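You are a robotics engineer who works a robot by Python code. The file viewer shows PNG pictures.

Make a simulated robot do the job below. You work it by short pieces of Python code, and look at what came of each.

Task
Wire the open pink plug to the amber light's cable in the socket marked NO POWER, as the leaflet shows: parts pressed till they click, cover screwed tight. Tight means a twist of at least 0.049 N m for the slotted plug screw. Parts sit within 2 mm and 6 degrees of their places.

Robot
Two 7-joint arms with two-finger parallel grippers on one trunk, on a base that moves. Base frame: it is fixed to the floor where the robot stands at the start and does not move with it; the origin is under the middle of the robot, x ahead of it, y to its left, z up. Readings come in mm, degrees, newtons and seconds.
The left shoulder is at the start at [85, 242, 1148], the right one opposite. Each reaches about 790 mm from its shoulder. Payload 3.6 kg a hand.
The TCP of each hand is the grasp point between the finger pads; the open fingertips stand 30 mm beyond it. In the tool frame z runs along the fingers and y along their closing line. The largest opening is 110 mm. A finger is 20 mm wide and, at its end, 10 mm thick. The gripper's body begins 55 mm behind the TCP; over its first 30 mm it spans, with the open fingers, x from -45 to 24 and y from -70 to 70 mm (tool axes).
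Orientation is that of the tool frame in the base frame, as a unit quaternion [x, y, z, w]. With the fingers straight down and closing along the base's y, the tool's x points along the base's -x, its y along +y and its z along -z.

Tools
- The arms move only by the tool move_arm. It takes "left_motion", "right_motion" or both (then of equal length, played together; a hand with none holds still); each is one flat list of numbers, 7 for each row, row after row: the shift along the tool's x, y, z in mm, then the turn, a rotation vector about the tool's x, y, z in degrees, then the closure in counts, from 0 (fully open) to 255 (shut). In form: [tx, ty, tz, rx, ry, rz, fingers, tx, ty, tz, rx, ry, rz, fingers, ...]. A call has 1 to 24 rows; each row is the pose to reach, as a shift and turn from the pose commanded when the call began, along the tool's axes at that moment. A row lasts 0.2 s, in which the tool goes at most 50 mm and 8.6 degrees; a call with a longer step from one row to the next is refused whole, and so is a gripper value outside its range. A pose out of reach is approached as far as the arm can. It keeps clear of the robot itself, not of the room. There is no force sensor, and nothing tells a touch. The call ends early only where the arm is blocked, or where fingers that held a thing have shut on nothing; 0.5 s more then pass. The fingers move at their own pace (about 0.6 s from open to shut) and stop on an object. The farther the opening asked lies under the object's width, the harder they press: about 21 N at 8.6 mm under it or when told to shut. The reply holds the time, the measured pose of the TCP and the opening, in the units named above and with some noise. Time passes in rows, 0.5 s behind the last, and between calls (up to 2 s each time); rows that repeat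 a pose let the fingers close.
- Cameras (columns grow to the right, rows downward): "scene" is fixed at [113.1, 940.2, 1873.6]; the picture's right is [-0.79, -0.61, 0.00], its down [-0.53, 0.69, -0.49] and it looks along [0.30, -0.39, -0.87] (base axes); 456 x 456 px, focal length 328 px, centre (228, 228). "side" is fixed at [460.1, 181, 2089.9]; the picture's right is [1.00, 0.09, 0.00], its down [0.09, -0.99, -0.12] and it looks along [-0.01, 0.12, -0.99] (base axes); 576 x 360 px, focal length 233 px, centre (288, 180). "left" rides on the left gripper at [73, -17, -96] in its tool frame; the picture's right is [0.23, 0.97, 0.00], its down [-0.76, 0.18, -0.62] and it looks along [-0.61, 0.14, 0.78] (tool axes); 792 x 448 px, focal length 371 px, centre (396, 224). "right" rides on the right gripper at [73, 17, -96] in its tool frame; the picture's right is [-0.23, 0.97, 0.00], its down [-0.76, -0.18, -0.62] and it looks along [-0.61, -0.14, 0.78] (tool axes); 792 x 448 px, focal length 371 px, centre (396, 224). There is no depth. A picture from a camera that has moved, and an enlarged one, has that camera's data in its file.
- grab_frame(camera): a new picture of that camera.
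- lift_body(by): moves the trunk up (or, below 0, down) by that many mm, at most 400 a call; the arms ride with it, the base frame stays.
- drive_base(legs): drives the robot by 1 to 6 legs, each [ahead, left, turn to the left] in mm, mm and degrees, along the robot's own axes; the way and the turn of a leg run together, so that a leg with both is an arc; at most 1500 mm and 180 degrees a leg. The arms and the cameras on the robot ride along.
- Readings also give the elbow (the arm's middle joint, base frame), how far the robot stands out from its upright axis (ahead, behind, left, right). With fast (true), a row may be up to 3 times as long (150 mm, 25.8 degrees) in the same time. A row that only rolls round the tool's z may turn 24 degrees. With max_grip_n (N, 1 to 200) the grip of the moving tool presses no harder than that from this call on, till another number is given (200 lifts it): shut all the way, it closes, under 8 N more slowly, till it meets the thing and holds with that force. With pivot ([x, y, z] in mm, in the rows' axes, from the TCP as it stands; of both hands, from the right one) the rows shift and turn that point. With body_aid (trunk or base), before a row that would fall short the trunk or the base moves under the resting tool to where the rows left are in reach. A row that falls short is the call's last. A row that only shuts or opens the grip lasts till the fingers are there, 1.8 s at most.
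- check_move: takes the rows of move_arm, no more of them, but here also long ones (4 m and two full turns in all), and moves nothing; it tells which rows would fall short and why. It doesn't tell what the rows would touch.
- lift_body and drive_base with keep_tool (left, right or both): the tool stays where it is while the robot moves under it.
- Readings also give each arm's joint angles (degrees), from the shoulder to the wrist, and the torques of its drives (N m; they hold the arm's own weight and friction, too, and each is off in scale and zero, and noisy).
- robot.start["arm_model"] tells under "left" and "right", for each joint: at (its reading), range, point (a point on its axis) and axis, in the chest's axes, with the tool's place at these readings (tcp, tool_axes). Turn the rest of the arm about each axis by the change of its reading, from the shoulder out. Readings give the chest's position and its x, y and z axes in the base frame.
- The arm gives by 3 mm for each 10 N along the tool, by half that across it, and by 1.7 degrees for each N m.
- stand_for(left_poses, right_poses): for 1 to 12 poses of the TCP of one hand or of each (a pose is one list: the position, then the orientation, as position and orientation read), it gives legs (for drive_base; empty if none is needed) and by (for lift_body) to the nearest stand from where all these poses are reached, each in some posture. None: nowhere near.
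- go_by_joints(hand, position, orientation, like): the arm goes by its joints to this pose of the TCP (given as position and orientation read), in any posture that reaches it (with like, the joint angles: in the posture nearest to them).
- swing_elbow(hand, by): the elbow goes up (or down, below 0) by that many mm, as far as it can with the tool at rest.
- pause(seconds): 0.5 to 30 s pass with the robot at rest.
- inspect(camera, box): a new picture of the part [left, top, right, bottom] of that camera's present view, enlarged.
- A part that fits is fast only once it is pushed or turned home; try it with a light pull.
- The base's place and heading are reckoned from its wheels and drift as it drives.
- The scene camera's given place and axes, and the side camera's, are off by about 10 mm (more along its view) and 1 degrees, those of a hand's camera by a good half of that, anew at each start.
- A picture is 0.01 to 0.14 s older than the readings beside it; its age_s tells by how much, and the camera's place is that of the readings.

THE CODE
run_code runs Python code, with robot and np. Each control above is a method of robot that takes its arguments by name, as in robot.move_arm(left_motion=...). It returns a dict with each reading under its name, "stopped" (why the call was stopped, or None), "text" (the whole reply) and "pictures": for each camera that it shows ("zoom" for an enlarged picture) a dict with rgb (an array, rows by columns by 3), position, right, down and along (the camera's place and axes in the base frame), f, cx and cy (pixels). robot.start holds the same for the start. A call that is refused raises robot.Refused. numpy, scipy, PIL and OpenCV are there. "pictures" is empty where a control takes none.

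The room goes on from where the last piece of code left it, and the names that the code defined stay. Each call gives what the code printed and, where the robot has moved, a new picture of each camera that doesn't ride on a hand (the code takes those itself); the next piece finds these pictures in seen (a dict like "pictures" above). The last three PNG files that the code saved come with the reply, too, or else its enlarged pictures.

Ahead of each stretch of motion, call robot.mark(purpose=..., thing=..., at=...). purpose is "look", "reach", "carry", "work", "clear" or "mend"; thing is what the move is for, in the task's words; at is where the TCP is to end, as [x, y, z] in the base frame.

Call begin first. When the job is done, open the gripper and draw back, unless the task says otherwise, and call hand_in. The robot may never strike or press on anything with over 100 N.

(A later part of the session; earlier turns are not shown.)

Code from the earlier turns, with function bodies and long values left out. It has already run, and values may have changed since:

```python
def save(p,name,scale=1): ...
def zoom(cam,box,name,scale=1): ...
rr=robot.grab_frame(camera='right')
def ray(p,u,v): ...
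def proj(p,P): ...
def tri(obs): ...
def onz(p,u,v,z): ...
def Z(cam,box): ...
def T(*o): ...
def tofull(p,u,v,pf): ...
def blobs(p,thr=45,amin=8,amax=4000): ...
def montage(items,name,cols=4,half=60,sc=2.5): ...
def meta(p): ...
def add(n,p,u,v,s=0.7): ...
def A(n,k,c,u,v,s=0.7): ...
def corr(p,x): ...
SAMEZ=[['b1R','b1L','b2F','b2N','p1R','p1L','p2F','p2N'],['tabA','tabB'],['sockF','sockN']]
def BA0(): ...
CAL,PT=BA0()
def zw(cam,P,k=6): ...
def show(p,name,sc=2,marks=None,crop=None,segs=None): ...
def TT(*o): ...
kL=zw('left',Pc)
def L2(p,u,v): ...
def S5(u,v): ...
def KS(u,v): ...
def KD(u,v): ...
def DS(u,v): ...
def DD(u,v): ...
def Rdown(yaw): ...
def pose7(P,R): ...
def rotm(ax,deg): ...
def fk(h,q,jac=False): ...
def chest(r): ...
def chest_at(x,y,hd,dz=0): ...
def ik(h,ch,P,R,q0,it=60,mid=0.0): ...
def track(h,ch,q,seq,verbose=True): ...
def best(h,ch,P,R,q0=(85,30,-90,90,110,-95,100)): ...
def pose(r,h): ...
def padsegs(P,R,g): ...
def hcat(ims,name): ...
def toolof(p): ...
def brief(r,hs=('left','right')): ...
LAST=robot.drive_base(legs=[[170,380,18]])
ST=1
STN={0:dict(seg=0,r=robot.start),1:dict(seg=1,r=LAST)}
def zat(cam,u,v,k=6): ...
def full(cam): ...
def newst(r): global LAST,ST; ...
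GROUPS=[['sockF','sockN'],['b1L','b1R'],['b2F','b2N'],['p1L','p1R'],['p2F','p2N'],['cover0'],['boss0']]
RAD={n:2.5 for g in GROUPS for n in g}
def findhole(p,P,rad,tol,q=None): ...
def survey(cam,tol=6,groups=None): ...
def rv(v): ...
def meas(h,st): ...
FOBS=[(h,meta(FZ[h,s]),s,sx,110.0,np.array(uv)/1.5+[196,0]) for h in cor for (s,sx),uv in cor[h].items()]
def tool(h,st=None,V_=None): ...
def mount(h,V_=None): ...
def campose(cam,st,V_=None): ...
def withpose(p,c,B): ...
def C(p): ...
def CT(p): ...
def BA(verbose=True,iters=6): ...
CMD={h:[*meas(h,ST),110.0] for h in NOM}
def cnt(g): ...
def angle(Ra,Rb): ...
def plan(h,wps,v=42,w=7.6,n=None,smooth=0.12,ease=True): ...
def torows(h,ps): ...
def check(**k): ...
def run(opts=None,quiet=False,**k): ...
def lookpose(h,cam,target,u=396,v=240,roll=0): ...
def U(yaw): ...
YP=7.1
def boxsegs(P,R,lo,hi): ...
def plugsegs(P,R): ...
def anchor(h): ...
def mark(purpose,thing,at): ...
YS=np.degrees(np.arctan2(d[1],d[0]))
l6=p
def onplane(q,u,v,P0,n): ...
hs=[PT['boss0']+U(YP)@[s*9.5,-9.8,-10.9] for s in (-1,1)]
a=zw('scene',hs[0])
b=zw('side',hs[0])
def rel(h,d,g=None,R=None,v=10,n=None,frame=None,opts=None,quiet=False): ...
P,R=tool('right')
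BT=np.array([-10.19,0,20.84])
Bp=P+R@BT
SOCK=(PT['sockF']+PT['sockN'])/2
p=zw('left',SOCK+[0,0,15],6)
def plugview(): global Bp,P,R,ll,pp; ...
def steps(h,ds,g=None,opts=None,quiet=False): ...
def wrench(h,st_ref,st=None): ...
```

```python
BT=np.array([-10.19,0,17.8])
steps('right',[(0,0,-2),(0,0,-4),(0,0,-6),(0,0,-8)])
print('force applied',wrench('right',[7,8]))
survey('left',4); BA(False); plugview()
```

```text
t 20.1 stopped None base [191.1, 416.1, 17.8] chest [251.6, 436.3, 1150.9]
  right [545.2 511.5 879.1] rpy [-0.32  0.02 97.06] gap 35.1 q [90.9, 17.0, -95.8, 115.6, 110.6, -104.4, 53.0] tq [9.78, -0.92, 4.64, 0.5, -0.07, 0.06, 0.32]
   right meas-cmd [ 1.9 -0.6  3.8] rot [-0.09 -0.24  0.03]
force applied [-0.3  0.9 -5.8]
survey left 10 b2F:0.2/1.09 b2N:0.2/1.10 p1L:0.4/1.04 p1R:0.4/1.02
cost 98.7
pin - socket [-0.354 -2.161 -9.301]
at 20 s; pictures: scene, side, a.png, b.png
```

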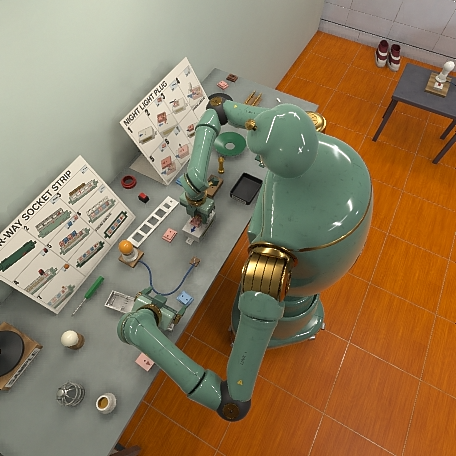

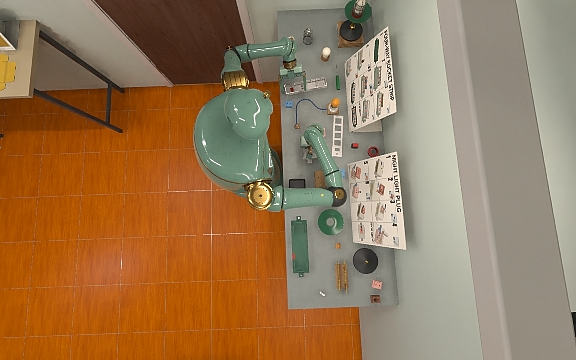

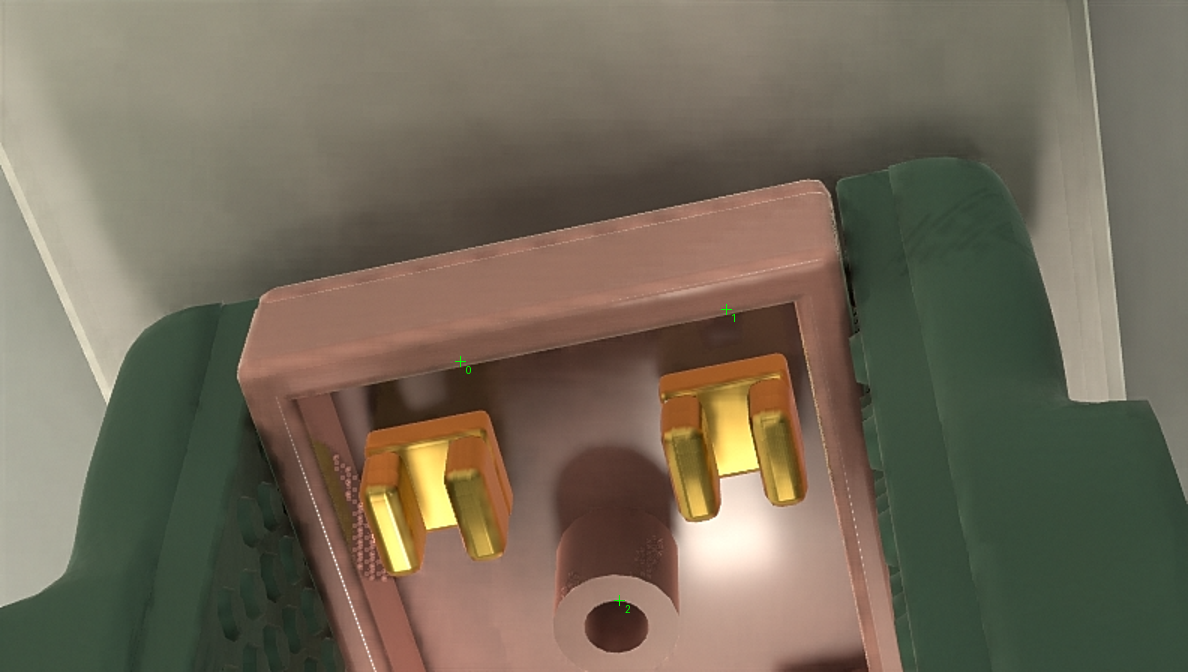

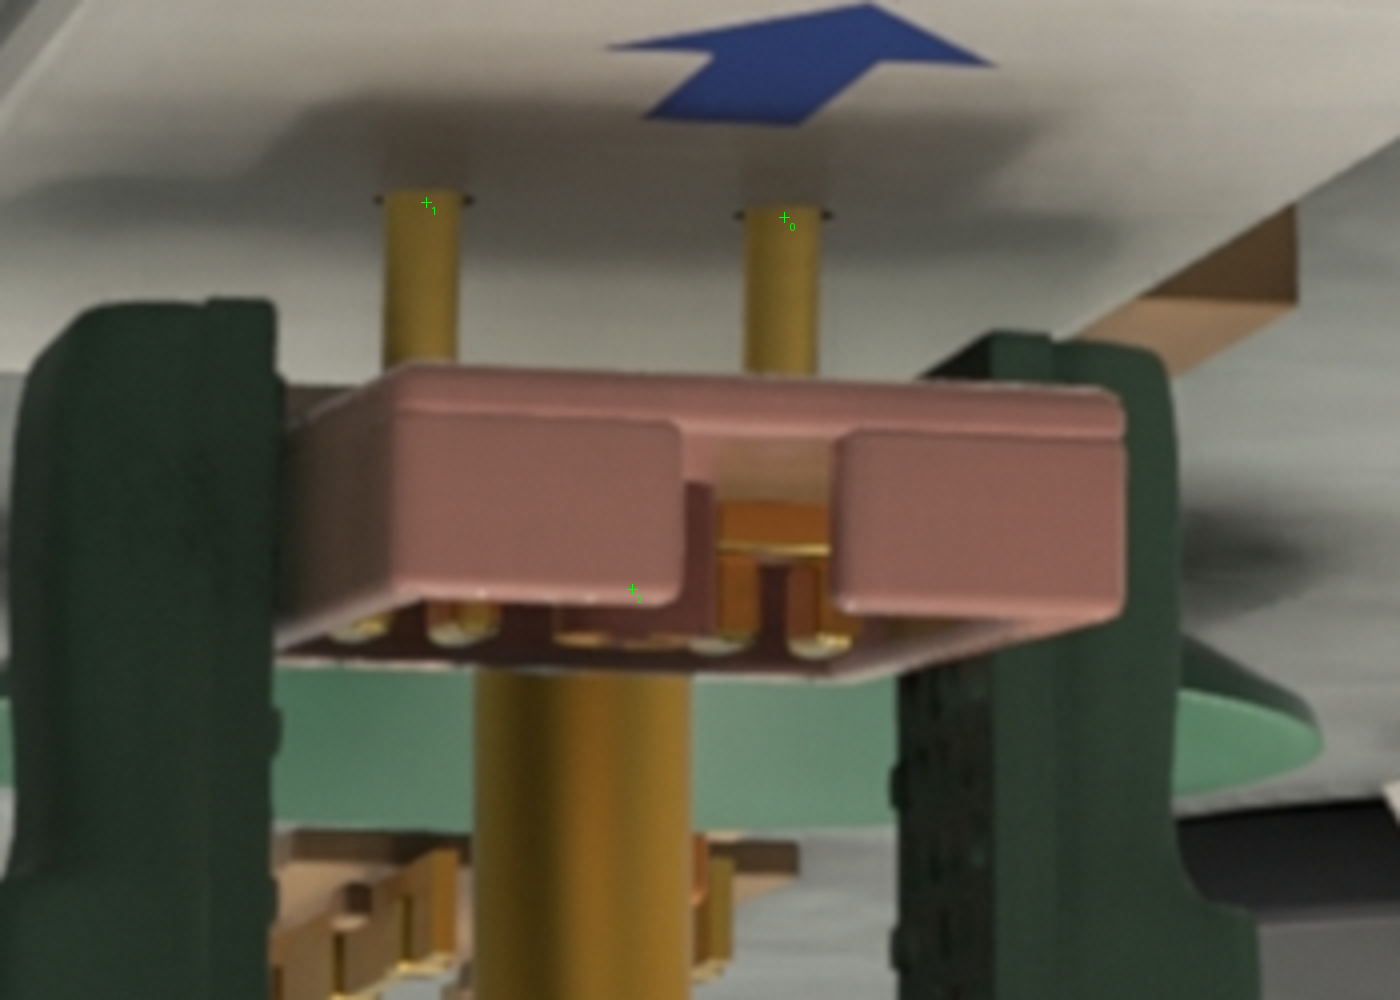

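```python
def L4(u,v): return (ll,246+u/4,100+v/4)
B,e=TT((pp,617/1.5,626/1.5),L4(634,640)); print('boss rel socket',U(-YS)@(B-SOCK),e,'in tool',R.T@(B-P))
P0,R0,_=CMD['right']
mark('work','open pink plug',[SOCK[0],SOCK[1],881])
dy=U(YS)@[0,1.5,0]
run(right=[(P0,R0,44),(P0+[0,0,10]+dy,R0,44),(P0+[0,0,22]+dy,R0,44),(P0+[0,0,23]+dy,R0,44),(P0+[0,0,23]+dy,R0,26)])
survey('left',4); BA(False); plugview()
show(full('right'),'c.png',1.5)
```

```text
boss rel socket [-0.223  7.024 23.233] [0.04 0.04] in tool [-10.17   -0.141  15.266]
t 21.9 stopped None base [191.1, 416.2, 17.8] chest [252.0, 436.6, 1150.8]
  right [545.8 513.3 898.8] rpy [-0.15  0.17 97.06] gap 26.3 q [94.1, 16.8, -95.0, 116.2, 114.4, -104.9, 53.8] tq [11.11, -0.99, 6.16, 0.47, 0.08, -0.05, 0.4]
   right meas-cmd [2.4 0.3 0.4] rot [-0.06 -0.17 -0.01]
survey left 11 b1L:0.7/0.81 b2F:0.3/1.09 b2N:0.3/1.10 p1L:0.5/0.86 p1R:0.5/0.80
cost 99.6
pin - socket [ 0.296  0.255 10.297]
at 22 s; pictures: scene, side, a.png, b.png, c.png
```

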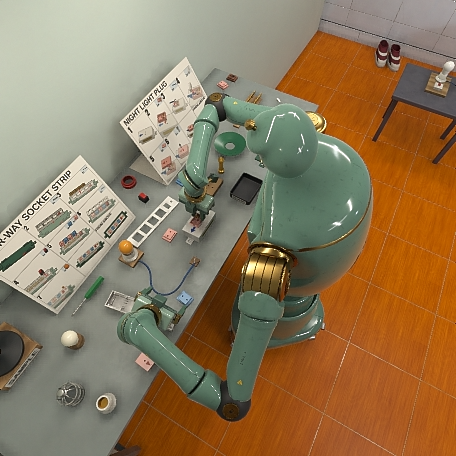

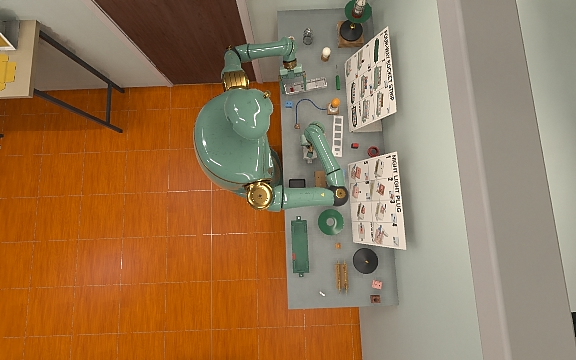

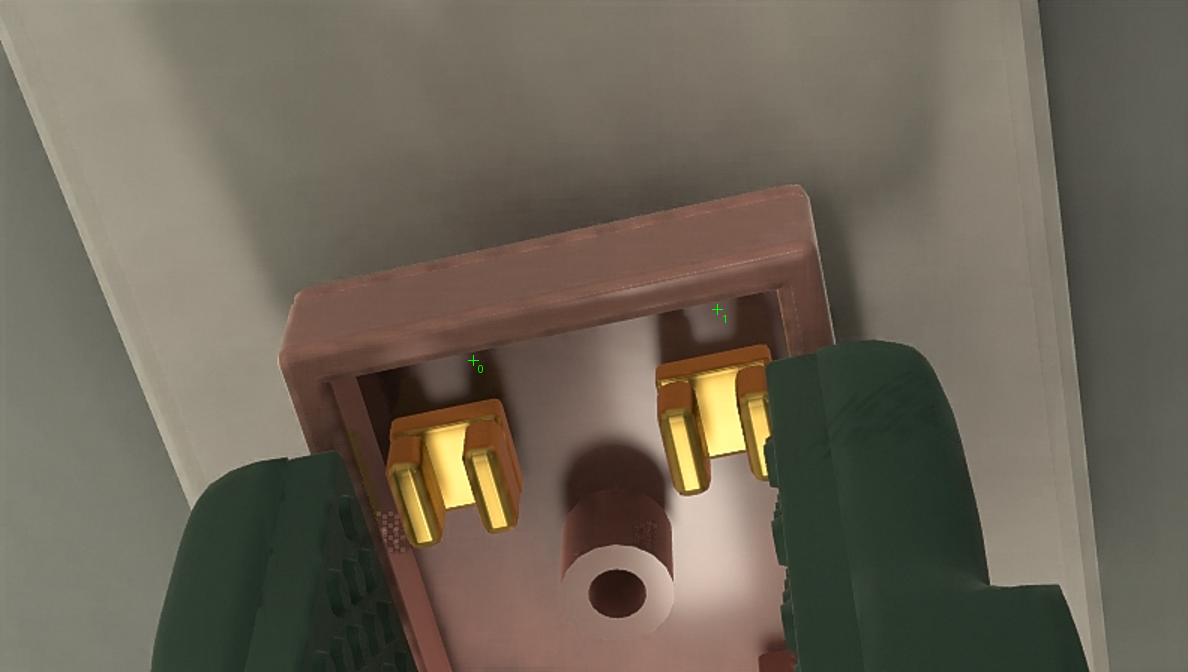

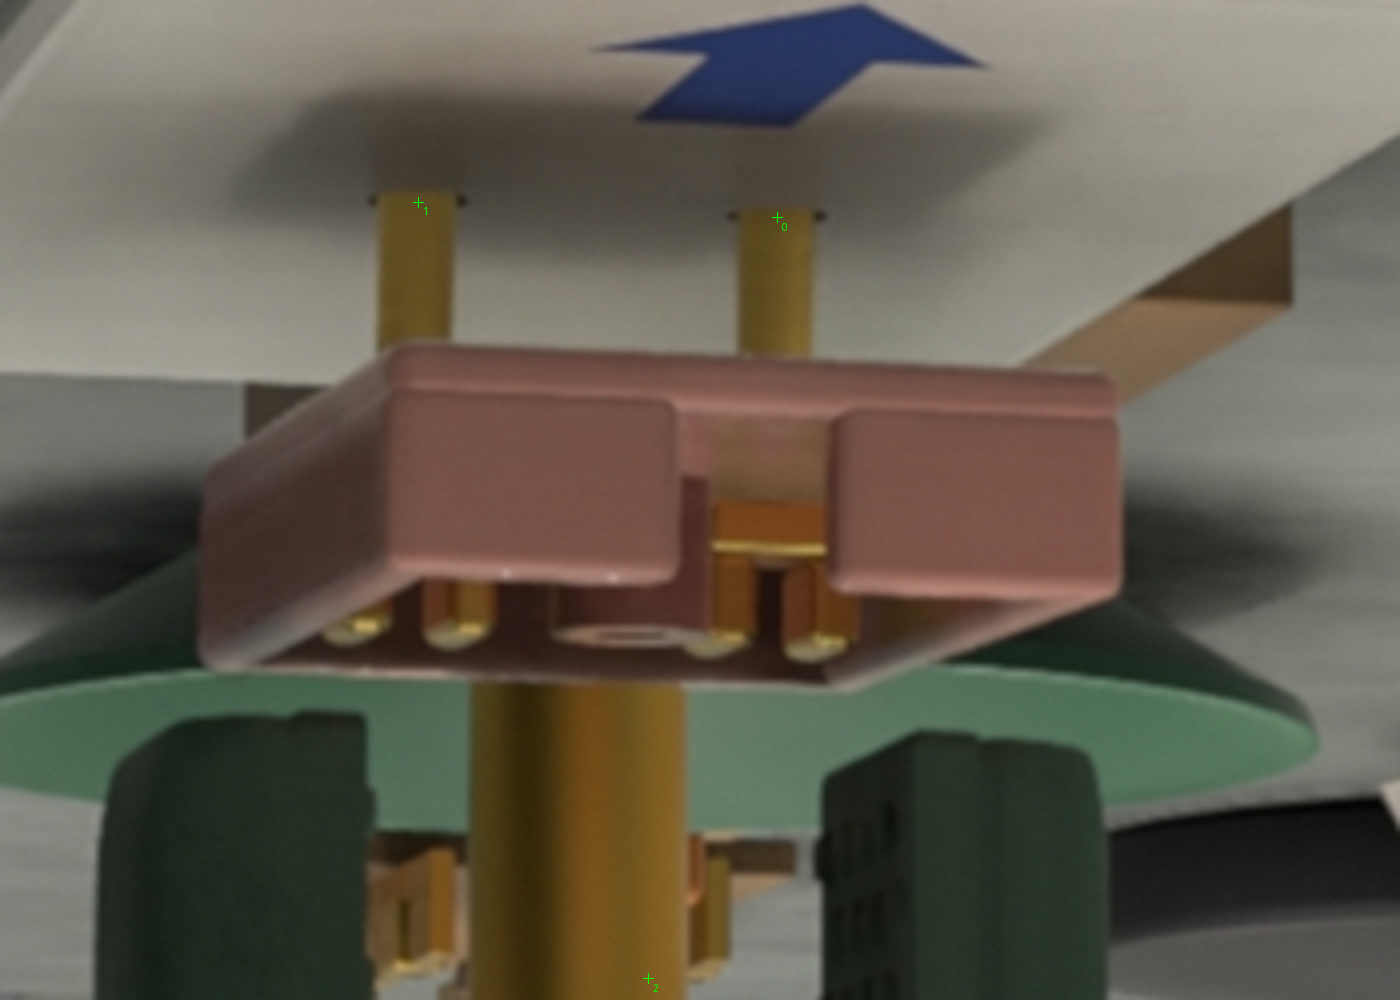

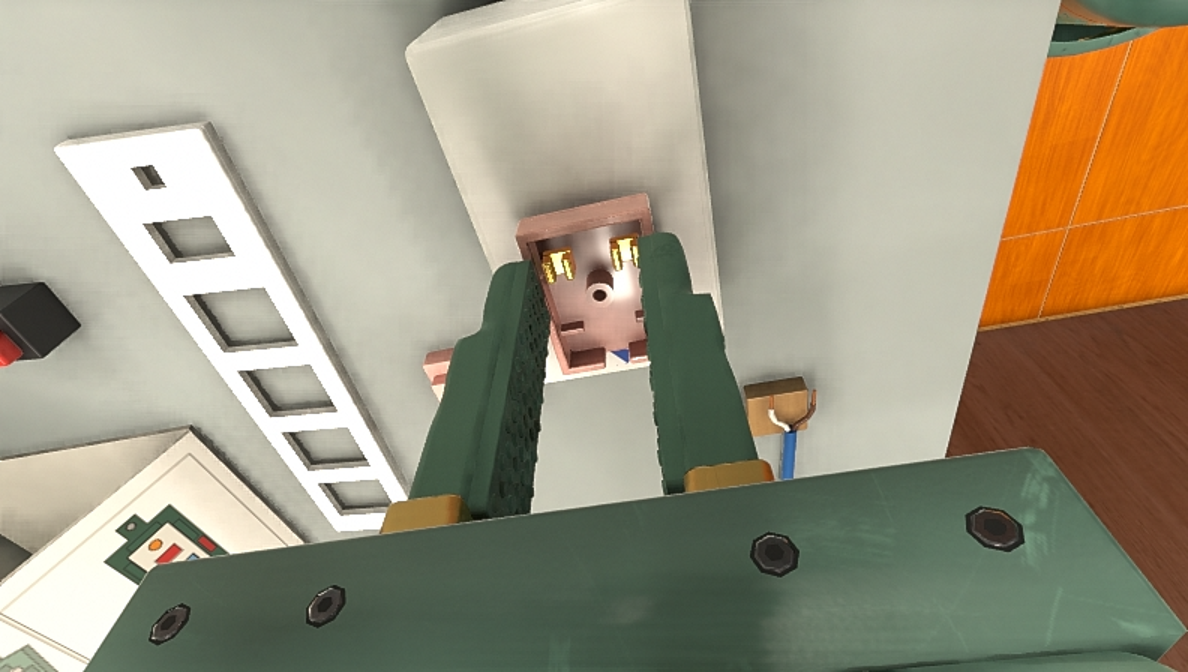

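```python
steps('right',[(-0.3,0,-4),(-0.3,0,-8),(-0.3,0,-12),(-0.3,0.3,-16),(-0.3,0.5,-20),(-0.3,0.5,-23.5)])
print('force applied',wrench('right',[7,8,11]))
survey('left',4); BA(False); BT=np.array([-10.19,0,30]); plugview()
```

```text
t 23.4 stopped None base [191.1, 416.1, 17.8] chest [250.8, 436.6, 1149.7]
  right [545.3 515.2 882.5] rpy [-0.34 -0.3  97.13] gap 26.4 q [91.1, 16.6, -95.1, 115.5, 111.3, -105.0, 53.4] tq [4.85, 0.43, -0.24, 0.28, 0.53, 0.08, 0.33]
   right meas-cmd [1.2 2.2 8. ] rot [ 0.33 -0.27  0.07]
force applied [ -1.9  -2.3 -20. ]
survey left 12 b2F:0.2/1.10 b2N:0.1/1.12 p1L:0.6/0.87 p1R:0.6/1.01
cost 103.3
pin - socket [ -0.889   2.946 -17.761]
at 23 s; pictures: scene, side, a.png, b.png
```

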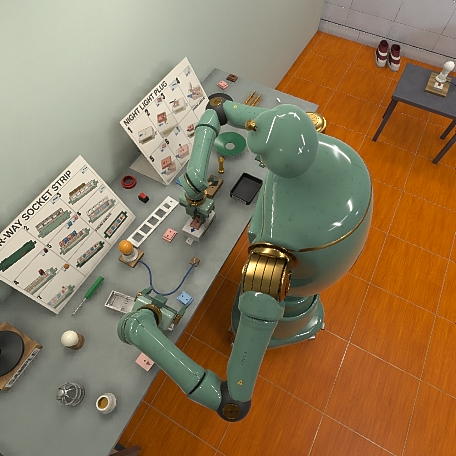

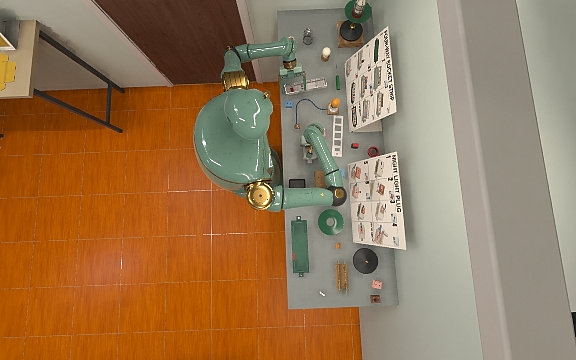

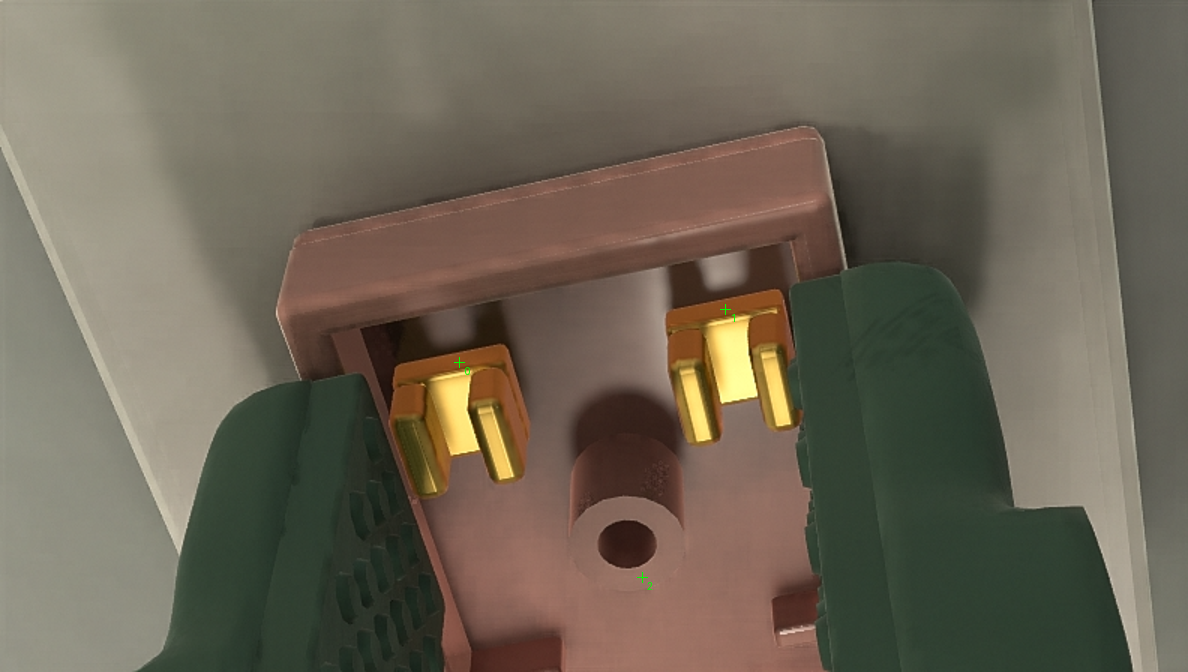

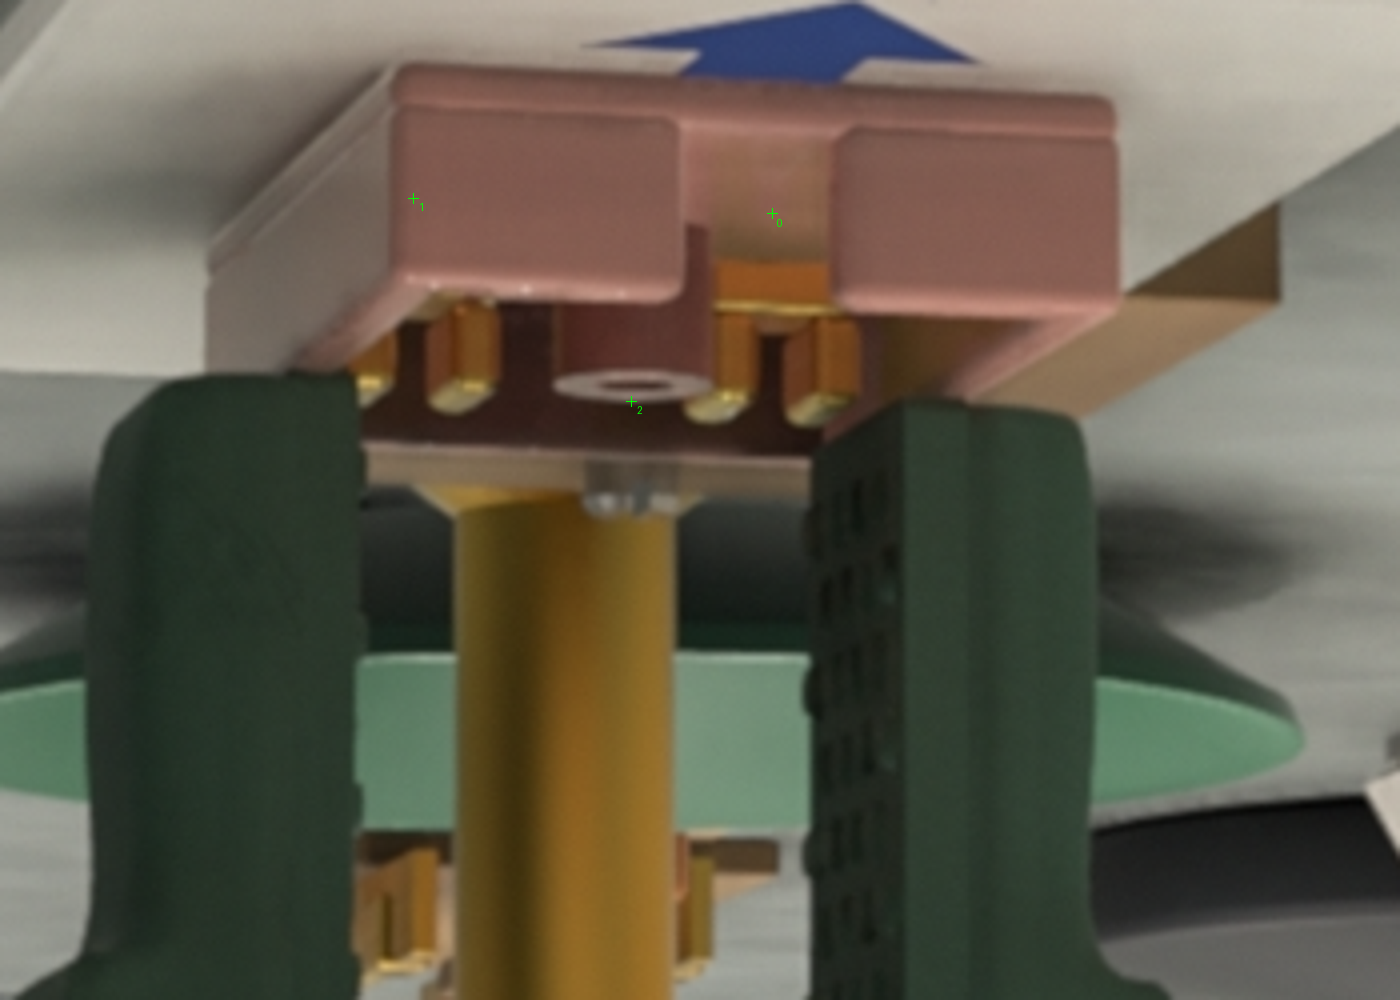

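```python
B,e=TT((pp,627/1.5,544/1.5),L4(633,385)); print('boss rel socket',U(-YS)@(B-SOCK),e,'in tool',R.T@(B-P))
def lp(u,v,y): 
    o=L4(u,v); return (U(-YS)@(onplane(C(ll),o[1],o[2],SOCK+U(YS)@[0,y,0],U(YS)[:,1])-SOCK)).round(2)
print('boss',lp(633,385,9.2),'front bottom',lp(420,62,35.8),lp(1100,97,35.8),'back rim',lp(600,460,-13))
Bs=SOCK+U(YS)@[0,9.2,10.9]
show(ll,'a.png',4,segs=boxsegs(Bs,U(YS),(-17.85,-22.5,-10.9),(17.85,26.9,0)),crop=(246,70,596,320))
```

```text
boss rel socket [-0.316 10.018 11.053] [0.02 0.02] in tool [-8.055 -0.564 31.177]
boss [-0.14  9.2  10.9 ] front bottom [-16.64  35.8    0.45] [16.71 35.8   0.65] back rim [  3.23 -13.    11.13]
at 23 s; pictures: a.png
```

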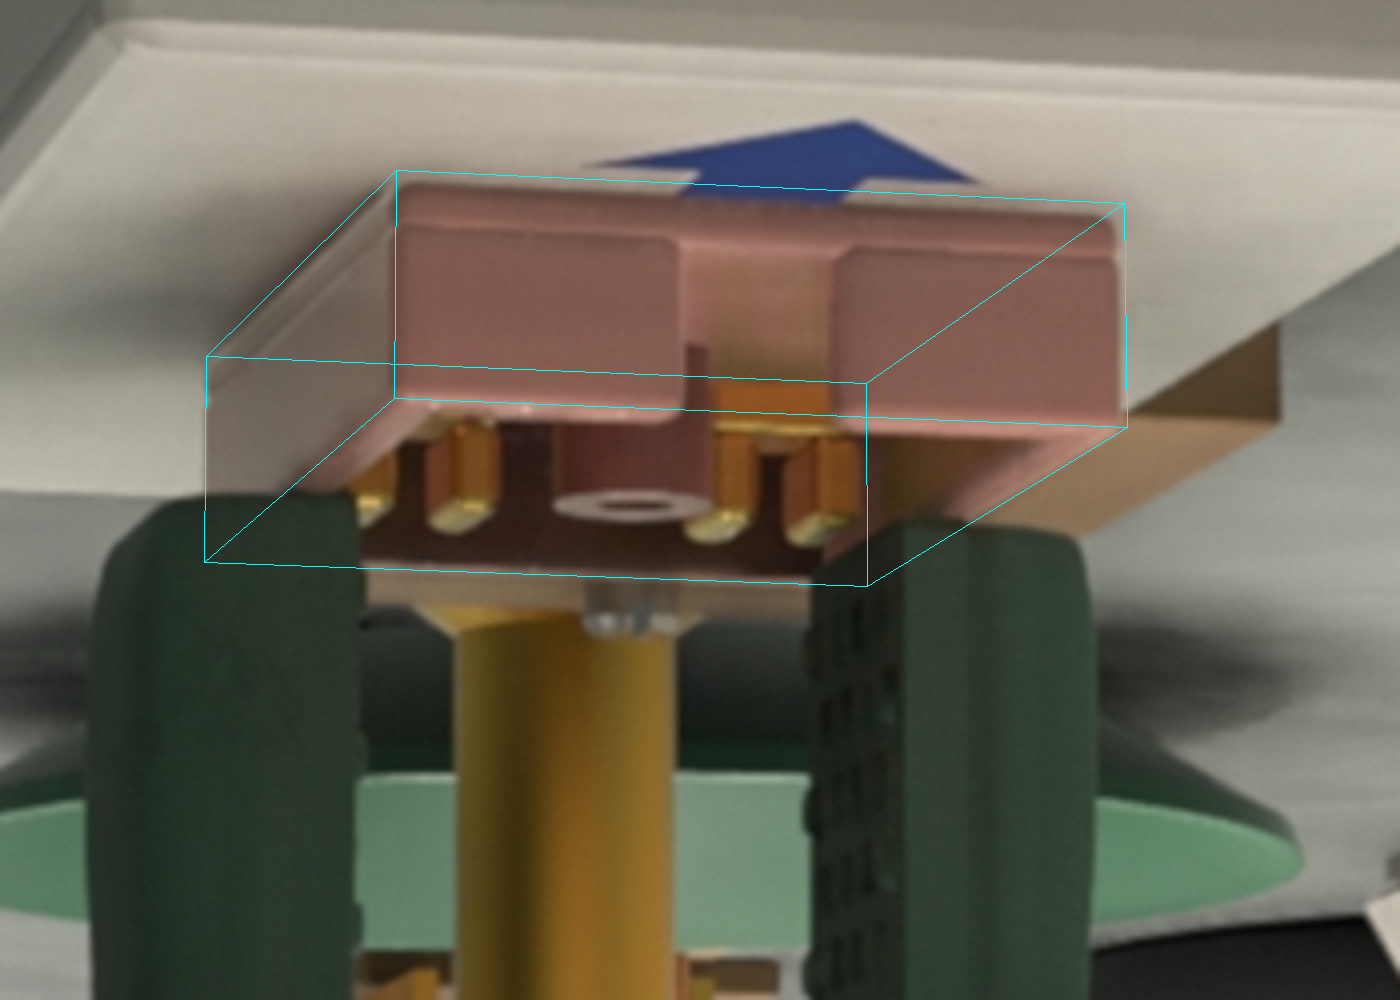

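```python
tB=TT(L2(kL,575,340),KS(671,267),KD(451,790)); tW=TT(L2(kL,514,494),KS(535,189),KD(555,790))
iB=TT(L2(kL,661,349),KS(632,322),KD(451,744)); iW=TT(L2(kL,597,504),KS(497,244),KD(554,744))
S0=TT(L2(kL,787,449),KS(487,391),KD(505,659)); J0=TT(KS(271,680),KD(504,439))
print(tB,tW,iB,iW,S0,J0,sep='\n')
d=J0[0]-(tB[0]+tW[0])/2; YC=np.degrees(np.arctan2(-d[0],d[1])); PC=np.degrees(np.arcsin(d[2]/np.linalg.norm(d))); print('yaw',YC,'pitch',PC)
print('socket edge',U(-YS)@(onz(C(l6),900/2,137/2,SOCK[2]-0.2)-SOCK), U(-YS)@(onz(C(l6),700/2,346/2,SOCK[2])-SOCK))
def cablegrip(S,Rc,tilt,yc=31,zc=-2.0):
    R=Rc@rotm([1,0,0],-tilt)@Rdown(-90); return S+Rc@[0,yc,zc]-R@[0,0,30],R
def presspose(h_,gap=80,tilt=0,y=9.5):
    R=U(YS)@rotm([1,0,0],tilt)@Rdown(0); return Bs+U(YS)@[0,y,h_]-R@[0,gap/2,30],R
Rc0=U(YC)@rotm([1,0,0],PC); Sin=Bs+U(YS)@[0,11,-5.6]
for tilt,rt in [(22,0),(28,0),(25,8),(30,12)]:
    a=cablegrip(S0[0],Rc0,tilt); b=cablegrip(Sin,U(YS),tilt); 
    ps=[(a[0]+[0,0,25],a[1],30),(*a,30),(a[0]+[0,0,55],a[1],6),(b[0]+[0,0,20],b[1],6),(*b,6),(*b,6)]
    hv=presspose(30,90,rt); rs=[(*hv,90)]*5+[(*presspose(-8,90,rt),90)]
    print(tilt,rt); check(left=ps,right=rs)
```

```text
(array([457.06, 619.81, 812.03]), array([0.23, 0.01, 0.22]))
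(array([476.16, 621.38, 811.61]), array([0.26, 0.14, 0.18]))
(array([456.22, 628.22, 812.38]), array([0.28, 0.19, 0.19]))
(array([475.19, 629.72, 812.16]), array([0.26, 0.23, 0.31]))
(array([464.62, 645.05, 812.36]), array([0.33, 0.39, 0.57]))
(array([461.52, 687.26, 813.82]), array([0.02, 0.02]))
yaw 4.366170917568196 pitch 1.7134168996070034
socket edge [-3.165 57.741 -0.2  ] [  2.049 -57.103   0.   ]
22 0
check: 6 rows every row is in reach
28 0
check: 6 rows every row is in reach
25 8
check: 6 rows every row is in reach
30 12
check: 6 rows every row is in reach
at 23 s; pictures: scene, side
```

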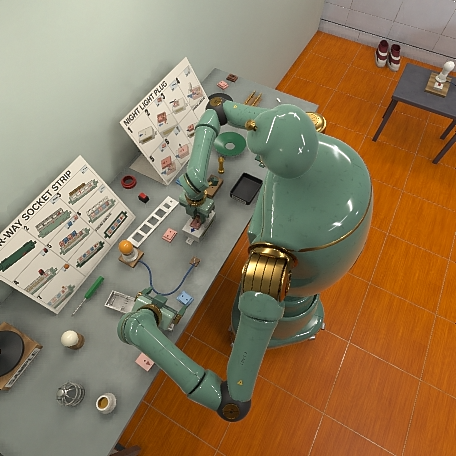

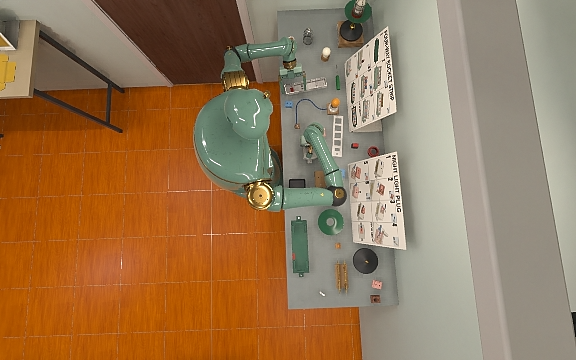

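```python
PT['boss']=Bs.copy(); RAD['boss']=1.9; GROUPS.append(['boss']); GROUPS.remove(['sockF','sockN'])
anchor('left')
Gc=cablegrip(S0[0],Rc0,20)
P0,R0,_=CMD['right']; hv=presspose(32,90,8)
pr_=plan('right',[(P0+[0,0,22],R0,26,15),(hv[0]+[0,12,0],Rdown(YS+25),80),(hv[0],hv[1],90)])
pl_=plan('left',[(Gc[0]+[0,0,22],Gc[1],28)],n=len(pr_))
if check(left=pl_,right=pr_):
    mark('reach',"amber light's cable",Gc[0])
    run(left=pl_,right=pr_)
    survey('right',4); survey('left',4); survey('scene',3,[['boss']]); survey('side',3,[['boss']]); BA(['boss'])
    print('boss rel socket',U(-YS)@(PT['boss']-(PT['sockF']+PT['sockN'])/2))
    cm=[tB[0],tW[0],S0[0],J0[0]]
    lc=zw('left',S0[0]+[0,10,0],3); show(lc,'a.png',2,marks=cm)
    show(full('right'),'b.png',1.5,marks=cm)
```

```text
check: 15 rows every row is in reach
t 26.8 stopped None base [191.1, 416.2, 17.8] chest [252.8, 435.6, 1149.9]
  left [462.  685.2 862.7] rpy [  0.03 -18.15 -85.57] gap 28.1 q [34.5, 46.1, -37.2, 133.8, 111.7, -123.0, 2.8] tq [7.54, 4.21, 5.35, 3.09, 0.16, 0.36, -0.01]
  right [550.8 484.2 907.7] rpy [ 8.03 -0.15  7.  ] gap 88.9 q [101.7, 26.7, -101.6, 125.6, 106.5, -86.4, 136.1] tq [10.26, 0.36, 5.96, 0.15, 0.03, 0.1, 0.29]
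   left meas-cmd [ 0.3  0.4 -0.3] rot [0.2 0.  0.1]
   right meas-cmd [ 1.5 -0.7  0.9] rot [ 0.2  -0.05 -0.11]
survey right 13 p1L:1.0/1.15 blkN:0.5/1.15 blkF:0.5/1.19 boss:1.4/1.13
survey left 13 p1L:0.9/1.07 p1R:0.9/1.04
survey scene 13 
survey side 13 
('m', 'left') [ 5.48  1.93 -0.6  -0.36  0.2  -0.22] +- [0.18 0.21 0.24 0.03 0.05 0.05]
('m', 'right') [ 4.9   1.86  3.34 -0.33 -0.   -0.14] +- [0.21 0.22 0.24 0.07 0.07 0.05]
('p', 'boss') [545.31 523.34 851.13] +- [4199.18 2469.73 8733.14]
('e', 'right', 13) [-0.48  0.47  0.07  0.01  0.01  0.03] +- [0.29 0.33 0.31 0.06 0.07 0.06]
('e', 'left', 13) [ 0.15 -0.31  0.66 -0.02 -0.03 -0.01] +- [0.39 0.39 0.32 0.07 0.07 0.07]
cost 107.7
boss rel socket [ 0.131  8.743 10.843]
at 27 s; pictures: scene, side, a.png, b.png
```

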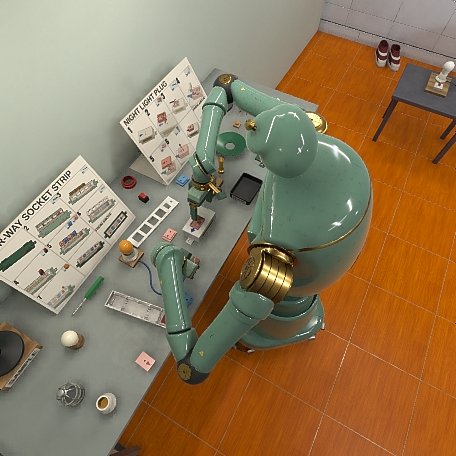

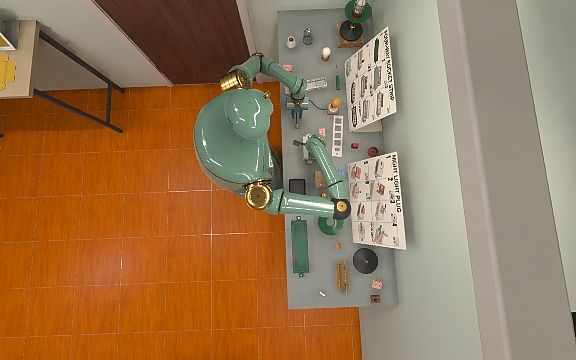

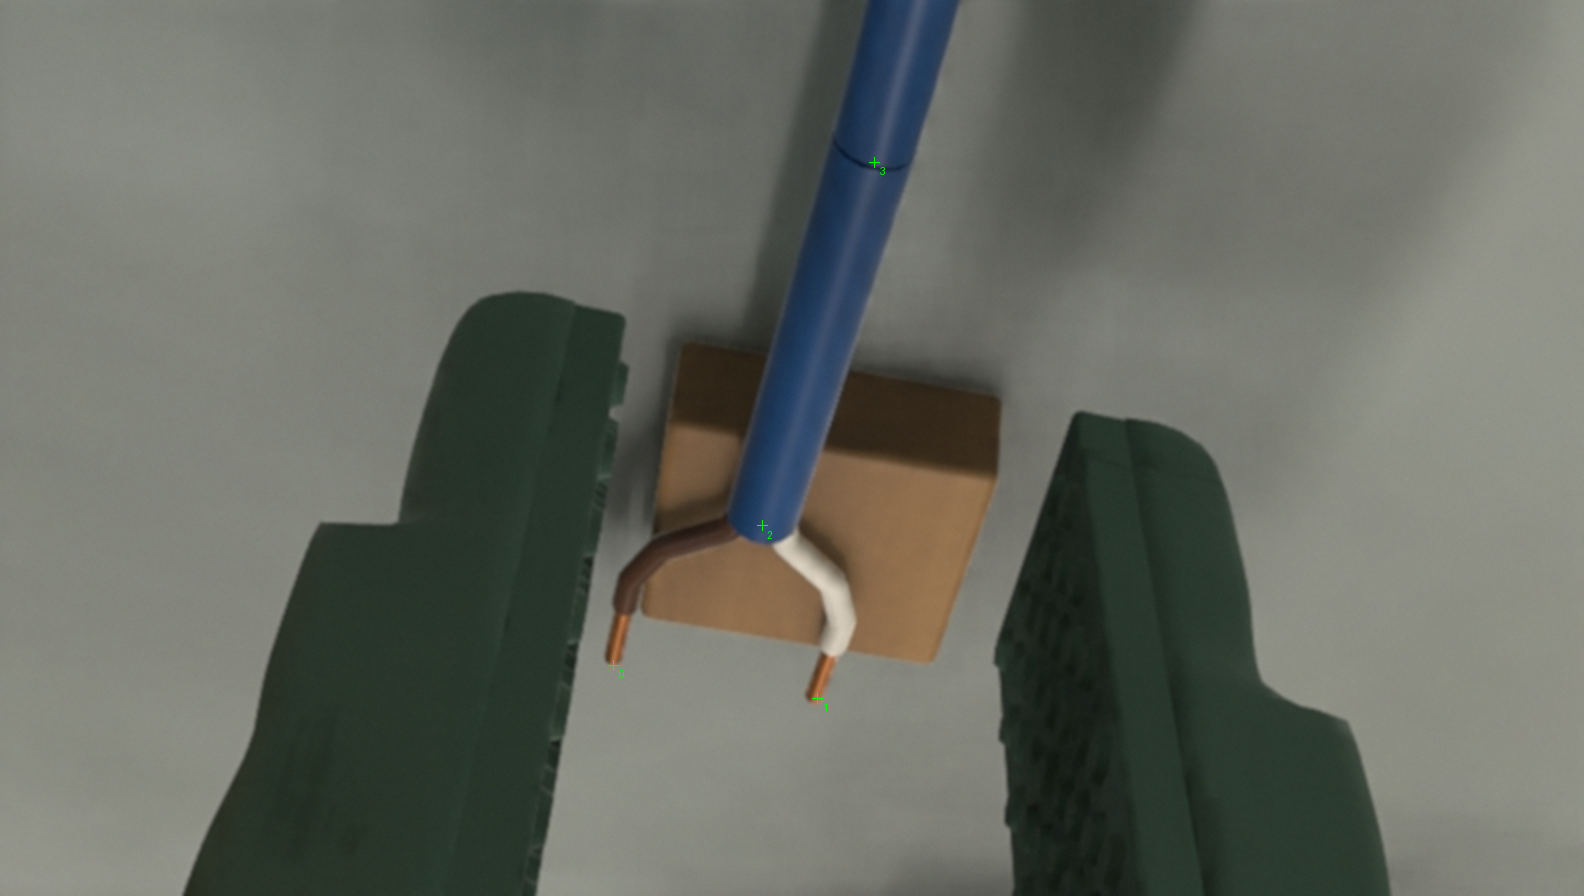

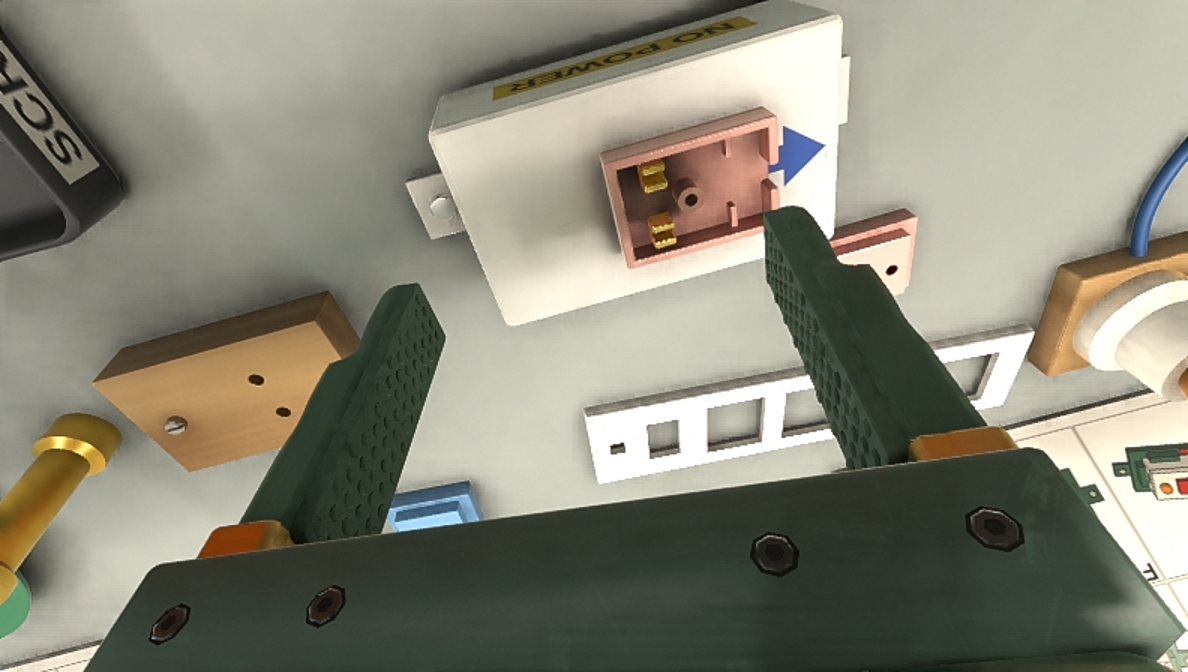

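```python
add('boss',*L4(633,385),0.5); add('boss',pp,627/1.5,544/1.5,0.5)
for s,sx,uv in [(-1,1,(627,315)),(1,1,(1076,409))]: FOBS.append(('left',meta(lc),s,sx,28.1,np.array(uv)/2))
BA(['boss']); SOCK=(PT['sockF']+PT['sockN'])/2; print(U(-YS)@(PT['boss']-SOCK))
tB=TT(L2(kL,575,340),KS(671,267),KD(451,790),L2(lc,612,662)); tW=TT(L2(kL,514,494),KS(535,189),KD(555,790),L2(lc,815,700))
S0=TT(L2(kL,787,449),KS(487,391),KD(505,659),L2(lc,763,524)); J0=TT(KS(271,680),KD(504,439),L2(lc,873,153))
print(tB,tW,S0,J0,sep='\n')
d=J0[0]-(tB[0]+tW[0])/2; YC=np.degrees(np.arctan2(-d[0],d[1])); PC=np.degrees(np.arcsin(d[2]/np.linalg.norm(d))); print('yaw',YC,'pitch',PC)
Rc0=U(YC)@rotm([1,0,0],PC)@rotm([0,1,0],1.0)
Gc=cablegrip(S0[0],Rc0,20)
anchor('left')
ps=plan('left',[(Gc[0],Gc[1],20)],v=10)
run(left=ps)
survey('left',4); BA(False)
P,R=tool('left'); print('tip centre in cable frame',Rc0.T@(P+R@[0,0,30]-S0[0]))
cm=[tB[0],tW[0],S0[0],J0[0]]
lc2=zw('left',S0[0]+[0,10,0],2.5); show(lc2,'a.png',2,marks=cm)
```

```text
('m', 'left') [ 5.45  1.96 -0.57 -0.37  0.19 -0.22] +- [0.18 0.19 0.24 0.03 0.05 0.05]
('m', 'right') [ 4.97  1.91  3.38 -0.35 -0.02 -0.13] +- [0.21 0.22 0.24 0.06 0.07 0.05]
('p', 'boss') [545.15 523.52 851.24] +- [0.22 0.26 0.25]
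('e', 'right', 13) [-0.6   0.67  0.08  0.01 -0.    0.  ] +- [0.27 0.3  0.31 0.06 0.07 0.06]
('e', 'left', 13) [ 0.16 -0.3   0.7  -0.02 -0.03 -0.01] +- [0.39 0.39 0.32 0.07 0.07 0.07]
cost 123.3
[ 0.063  8.828 10.837]
(array([457.02, 619.88, 811.96]), array([0.24, 0.08, 0.23, 0.18]))
(array([476.07, 621.38, 811.8 ]), array([0.24, 0.06, 0.26, 0.14]))
(array([464.65, 645.12, 812.32]), array([0.32, 0.42, 0.55, 0.04]))
(array([461.49, 687.39, 813.42]), array([0.25, 0.06, 0.24]))
yaw 4.330115985810096 pitch 1.3176771674583252
t 28.1 stopped None base [191.1, 416.2, 17.8] chest [252.9, 435.8, 1149.7]
  left [461.  685.2 839.1] rpy [ -1.12 -18.69 -85.22] gap 21.0 q [30.1, 44.1, -35.7, 131.2, 108.3, -122.5, -1.0] tq [7.53, 4.19, 4.95, 3.72, 0.16, 0.33, 0.04]
   left meas-cmd [-0.5 -1.  -0.5] rot [-0.11  0.04  0.03]
survey left 14 p1L:1.0/1.05 p1R:1.0/1.01
cost 125.3
tip centre in cable frame [-0.087 30.24  -2.021]
at 28 s; pictures: scene, side, a.png
```

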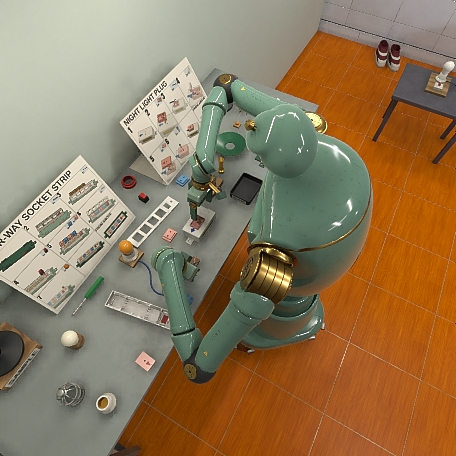

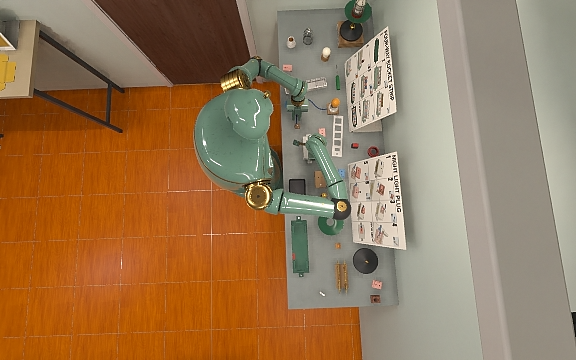

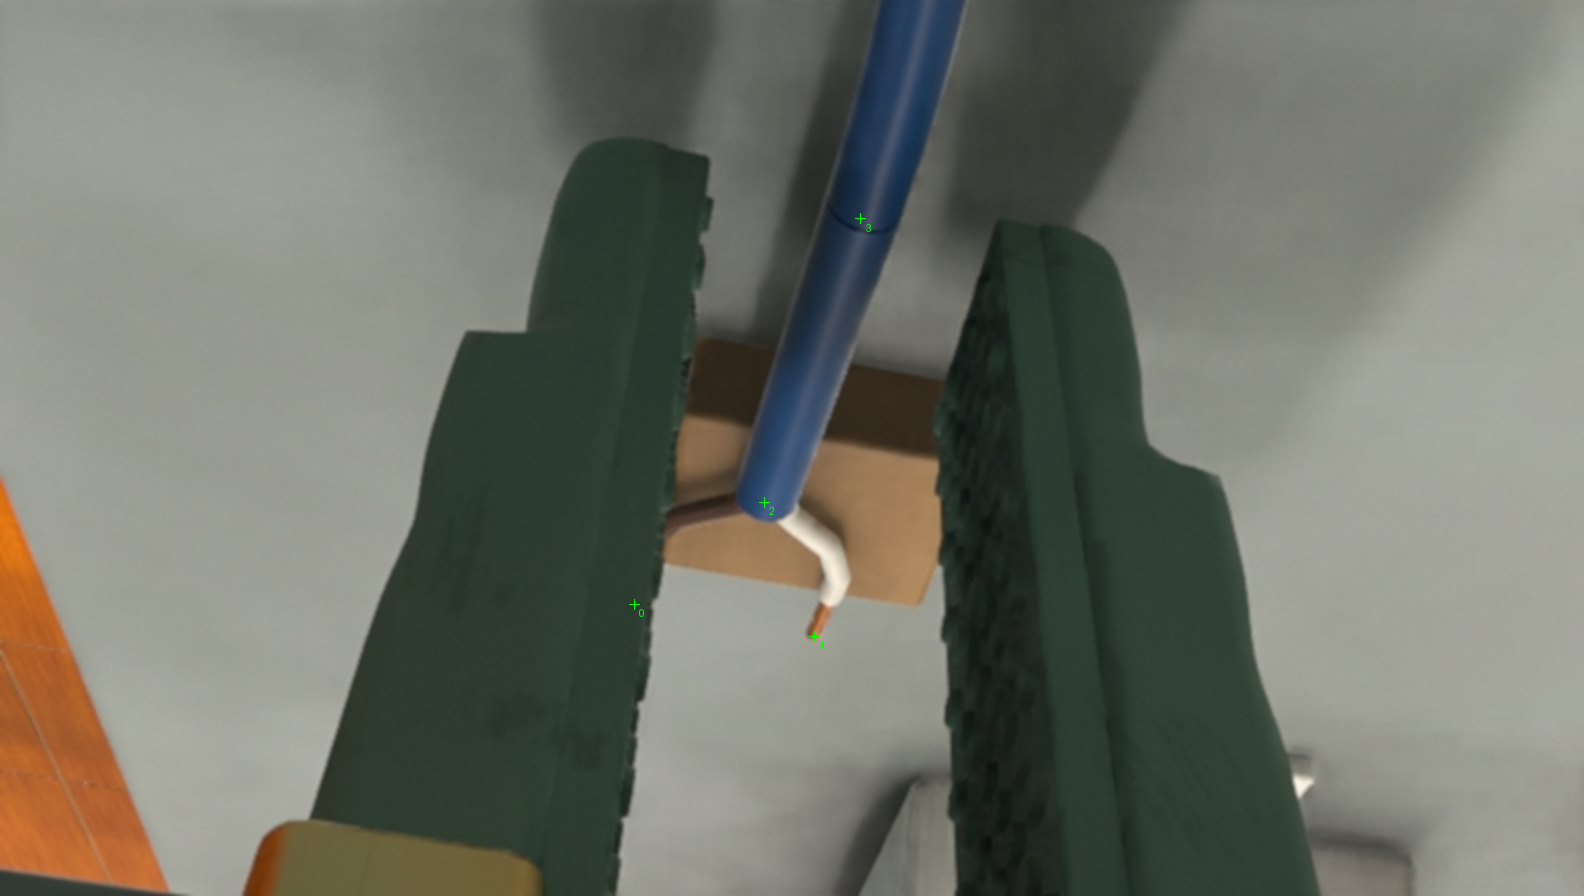

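```python
CabT=(R.T@(S0[0]-P),R.T@Rc0)
def tool_for(objT,Po,Ro):
    R=Ro@objT[1].T; return Po-R@objT[0],R
P0,R0,_=CMD['left']
run(left=[(P0,R0,0)])
if 3<LAST['left_finger_gap']<8:
    anchor('left'); P0=CMD['left'][0]
    Bs=PT['boss'].copy(); Sin=Bs+U(YS)@[0,11,-5.6]
    Tg=tool_for(CabT,Sin,U(YS))
    ps=plan('left',[(P0+[0,0,25],R0,0,14),(P0+[18,-25,56],R0,0,25),(Tg[0]+U(YS)@[-8,20,22],Tg[1],0,28),(Tg[0]+[0,0,16],Tg[1],0,14)])
    if check(left=ps):
        mark('carry',"amber light's cable",Tg[0])
        run(left=ps)
survey('right',3); survey('left',4); BA(False)
def cabpts(S,Rc): return [S+Rc@np.array(v) for v in [(-9.55,-24.5,0),(9.55,-24.5,0),(-9.5,-16.1,0),(9.5,-16.1,0),(0,0,0),(0,42.4,0)]]
def cabview():
    global P,R,rr,ll,ss
    P,R=tool('left'); cm=cabpts(P+R@CabT[0],R@CabT[1])
    rr=zw('right',(Bs+cm[4])/2+U(YS)@[0,5,0],2.8); show(rr,'a.png',2,marks=cm)
    ll=zw('left',cm[4],2.5); show(ll,'b.png',1.5,marks=cm+[Bs])
    ss=zw('side',cm[4],6); show(ss,'c.png',6,marks=cm+[Bs],crop=(228,110,348,240))
cabview()
```

```text
t 28.6 stopped None base [191.1, 416.2, 17.8] chest [253.0, 435.8, 1149.7]
  left [461.3 685.4 838.7] rpy [ -1.2  -18.77 -85.2 ] gap 4.9 q [30.1, 44.0, -35.6, 131.1, 108.3, -122.5, -1.2] tq [8.16, 3.78, 4.81, 3.47, 0.19, 0.31, 0.06]
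   left meas-cmd [-0.1 -0.8 -0.9] rot [-0.14  0.09  0.03]
check: 10 rows every row is in reach
t 31.0 stopped None base [191.1, 416.2, 17.8] chest [253.1, 435.8, 1149.6]
  left [539.2 575.2 890.3] rpy [ -0.27 -20.06 -82.87] gap 4.9 q [52.6, 24.0, -52.3, 121.2, 110.5, -127.5, 21.0] tq [10.83, -0.71, 5.66, 3.32, 0.01, 0.39, -0.02]
   left meas-cmd [1.  0.4 1.6] rot [0.04 0.19 0.03]
survey right 16 p1L:0.8/1.15 blkN:0.9/1.15 blkF:0.8/1.18
survey left 16 b1L:0.5/0.98 b1R:0.5/0.93 p1L:0.9/1.13 p1R:0.9/1.12
cost 132.6
at 31 s; pictures: scene, side, a.png, b.png, c.png
```

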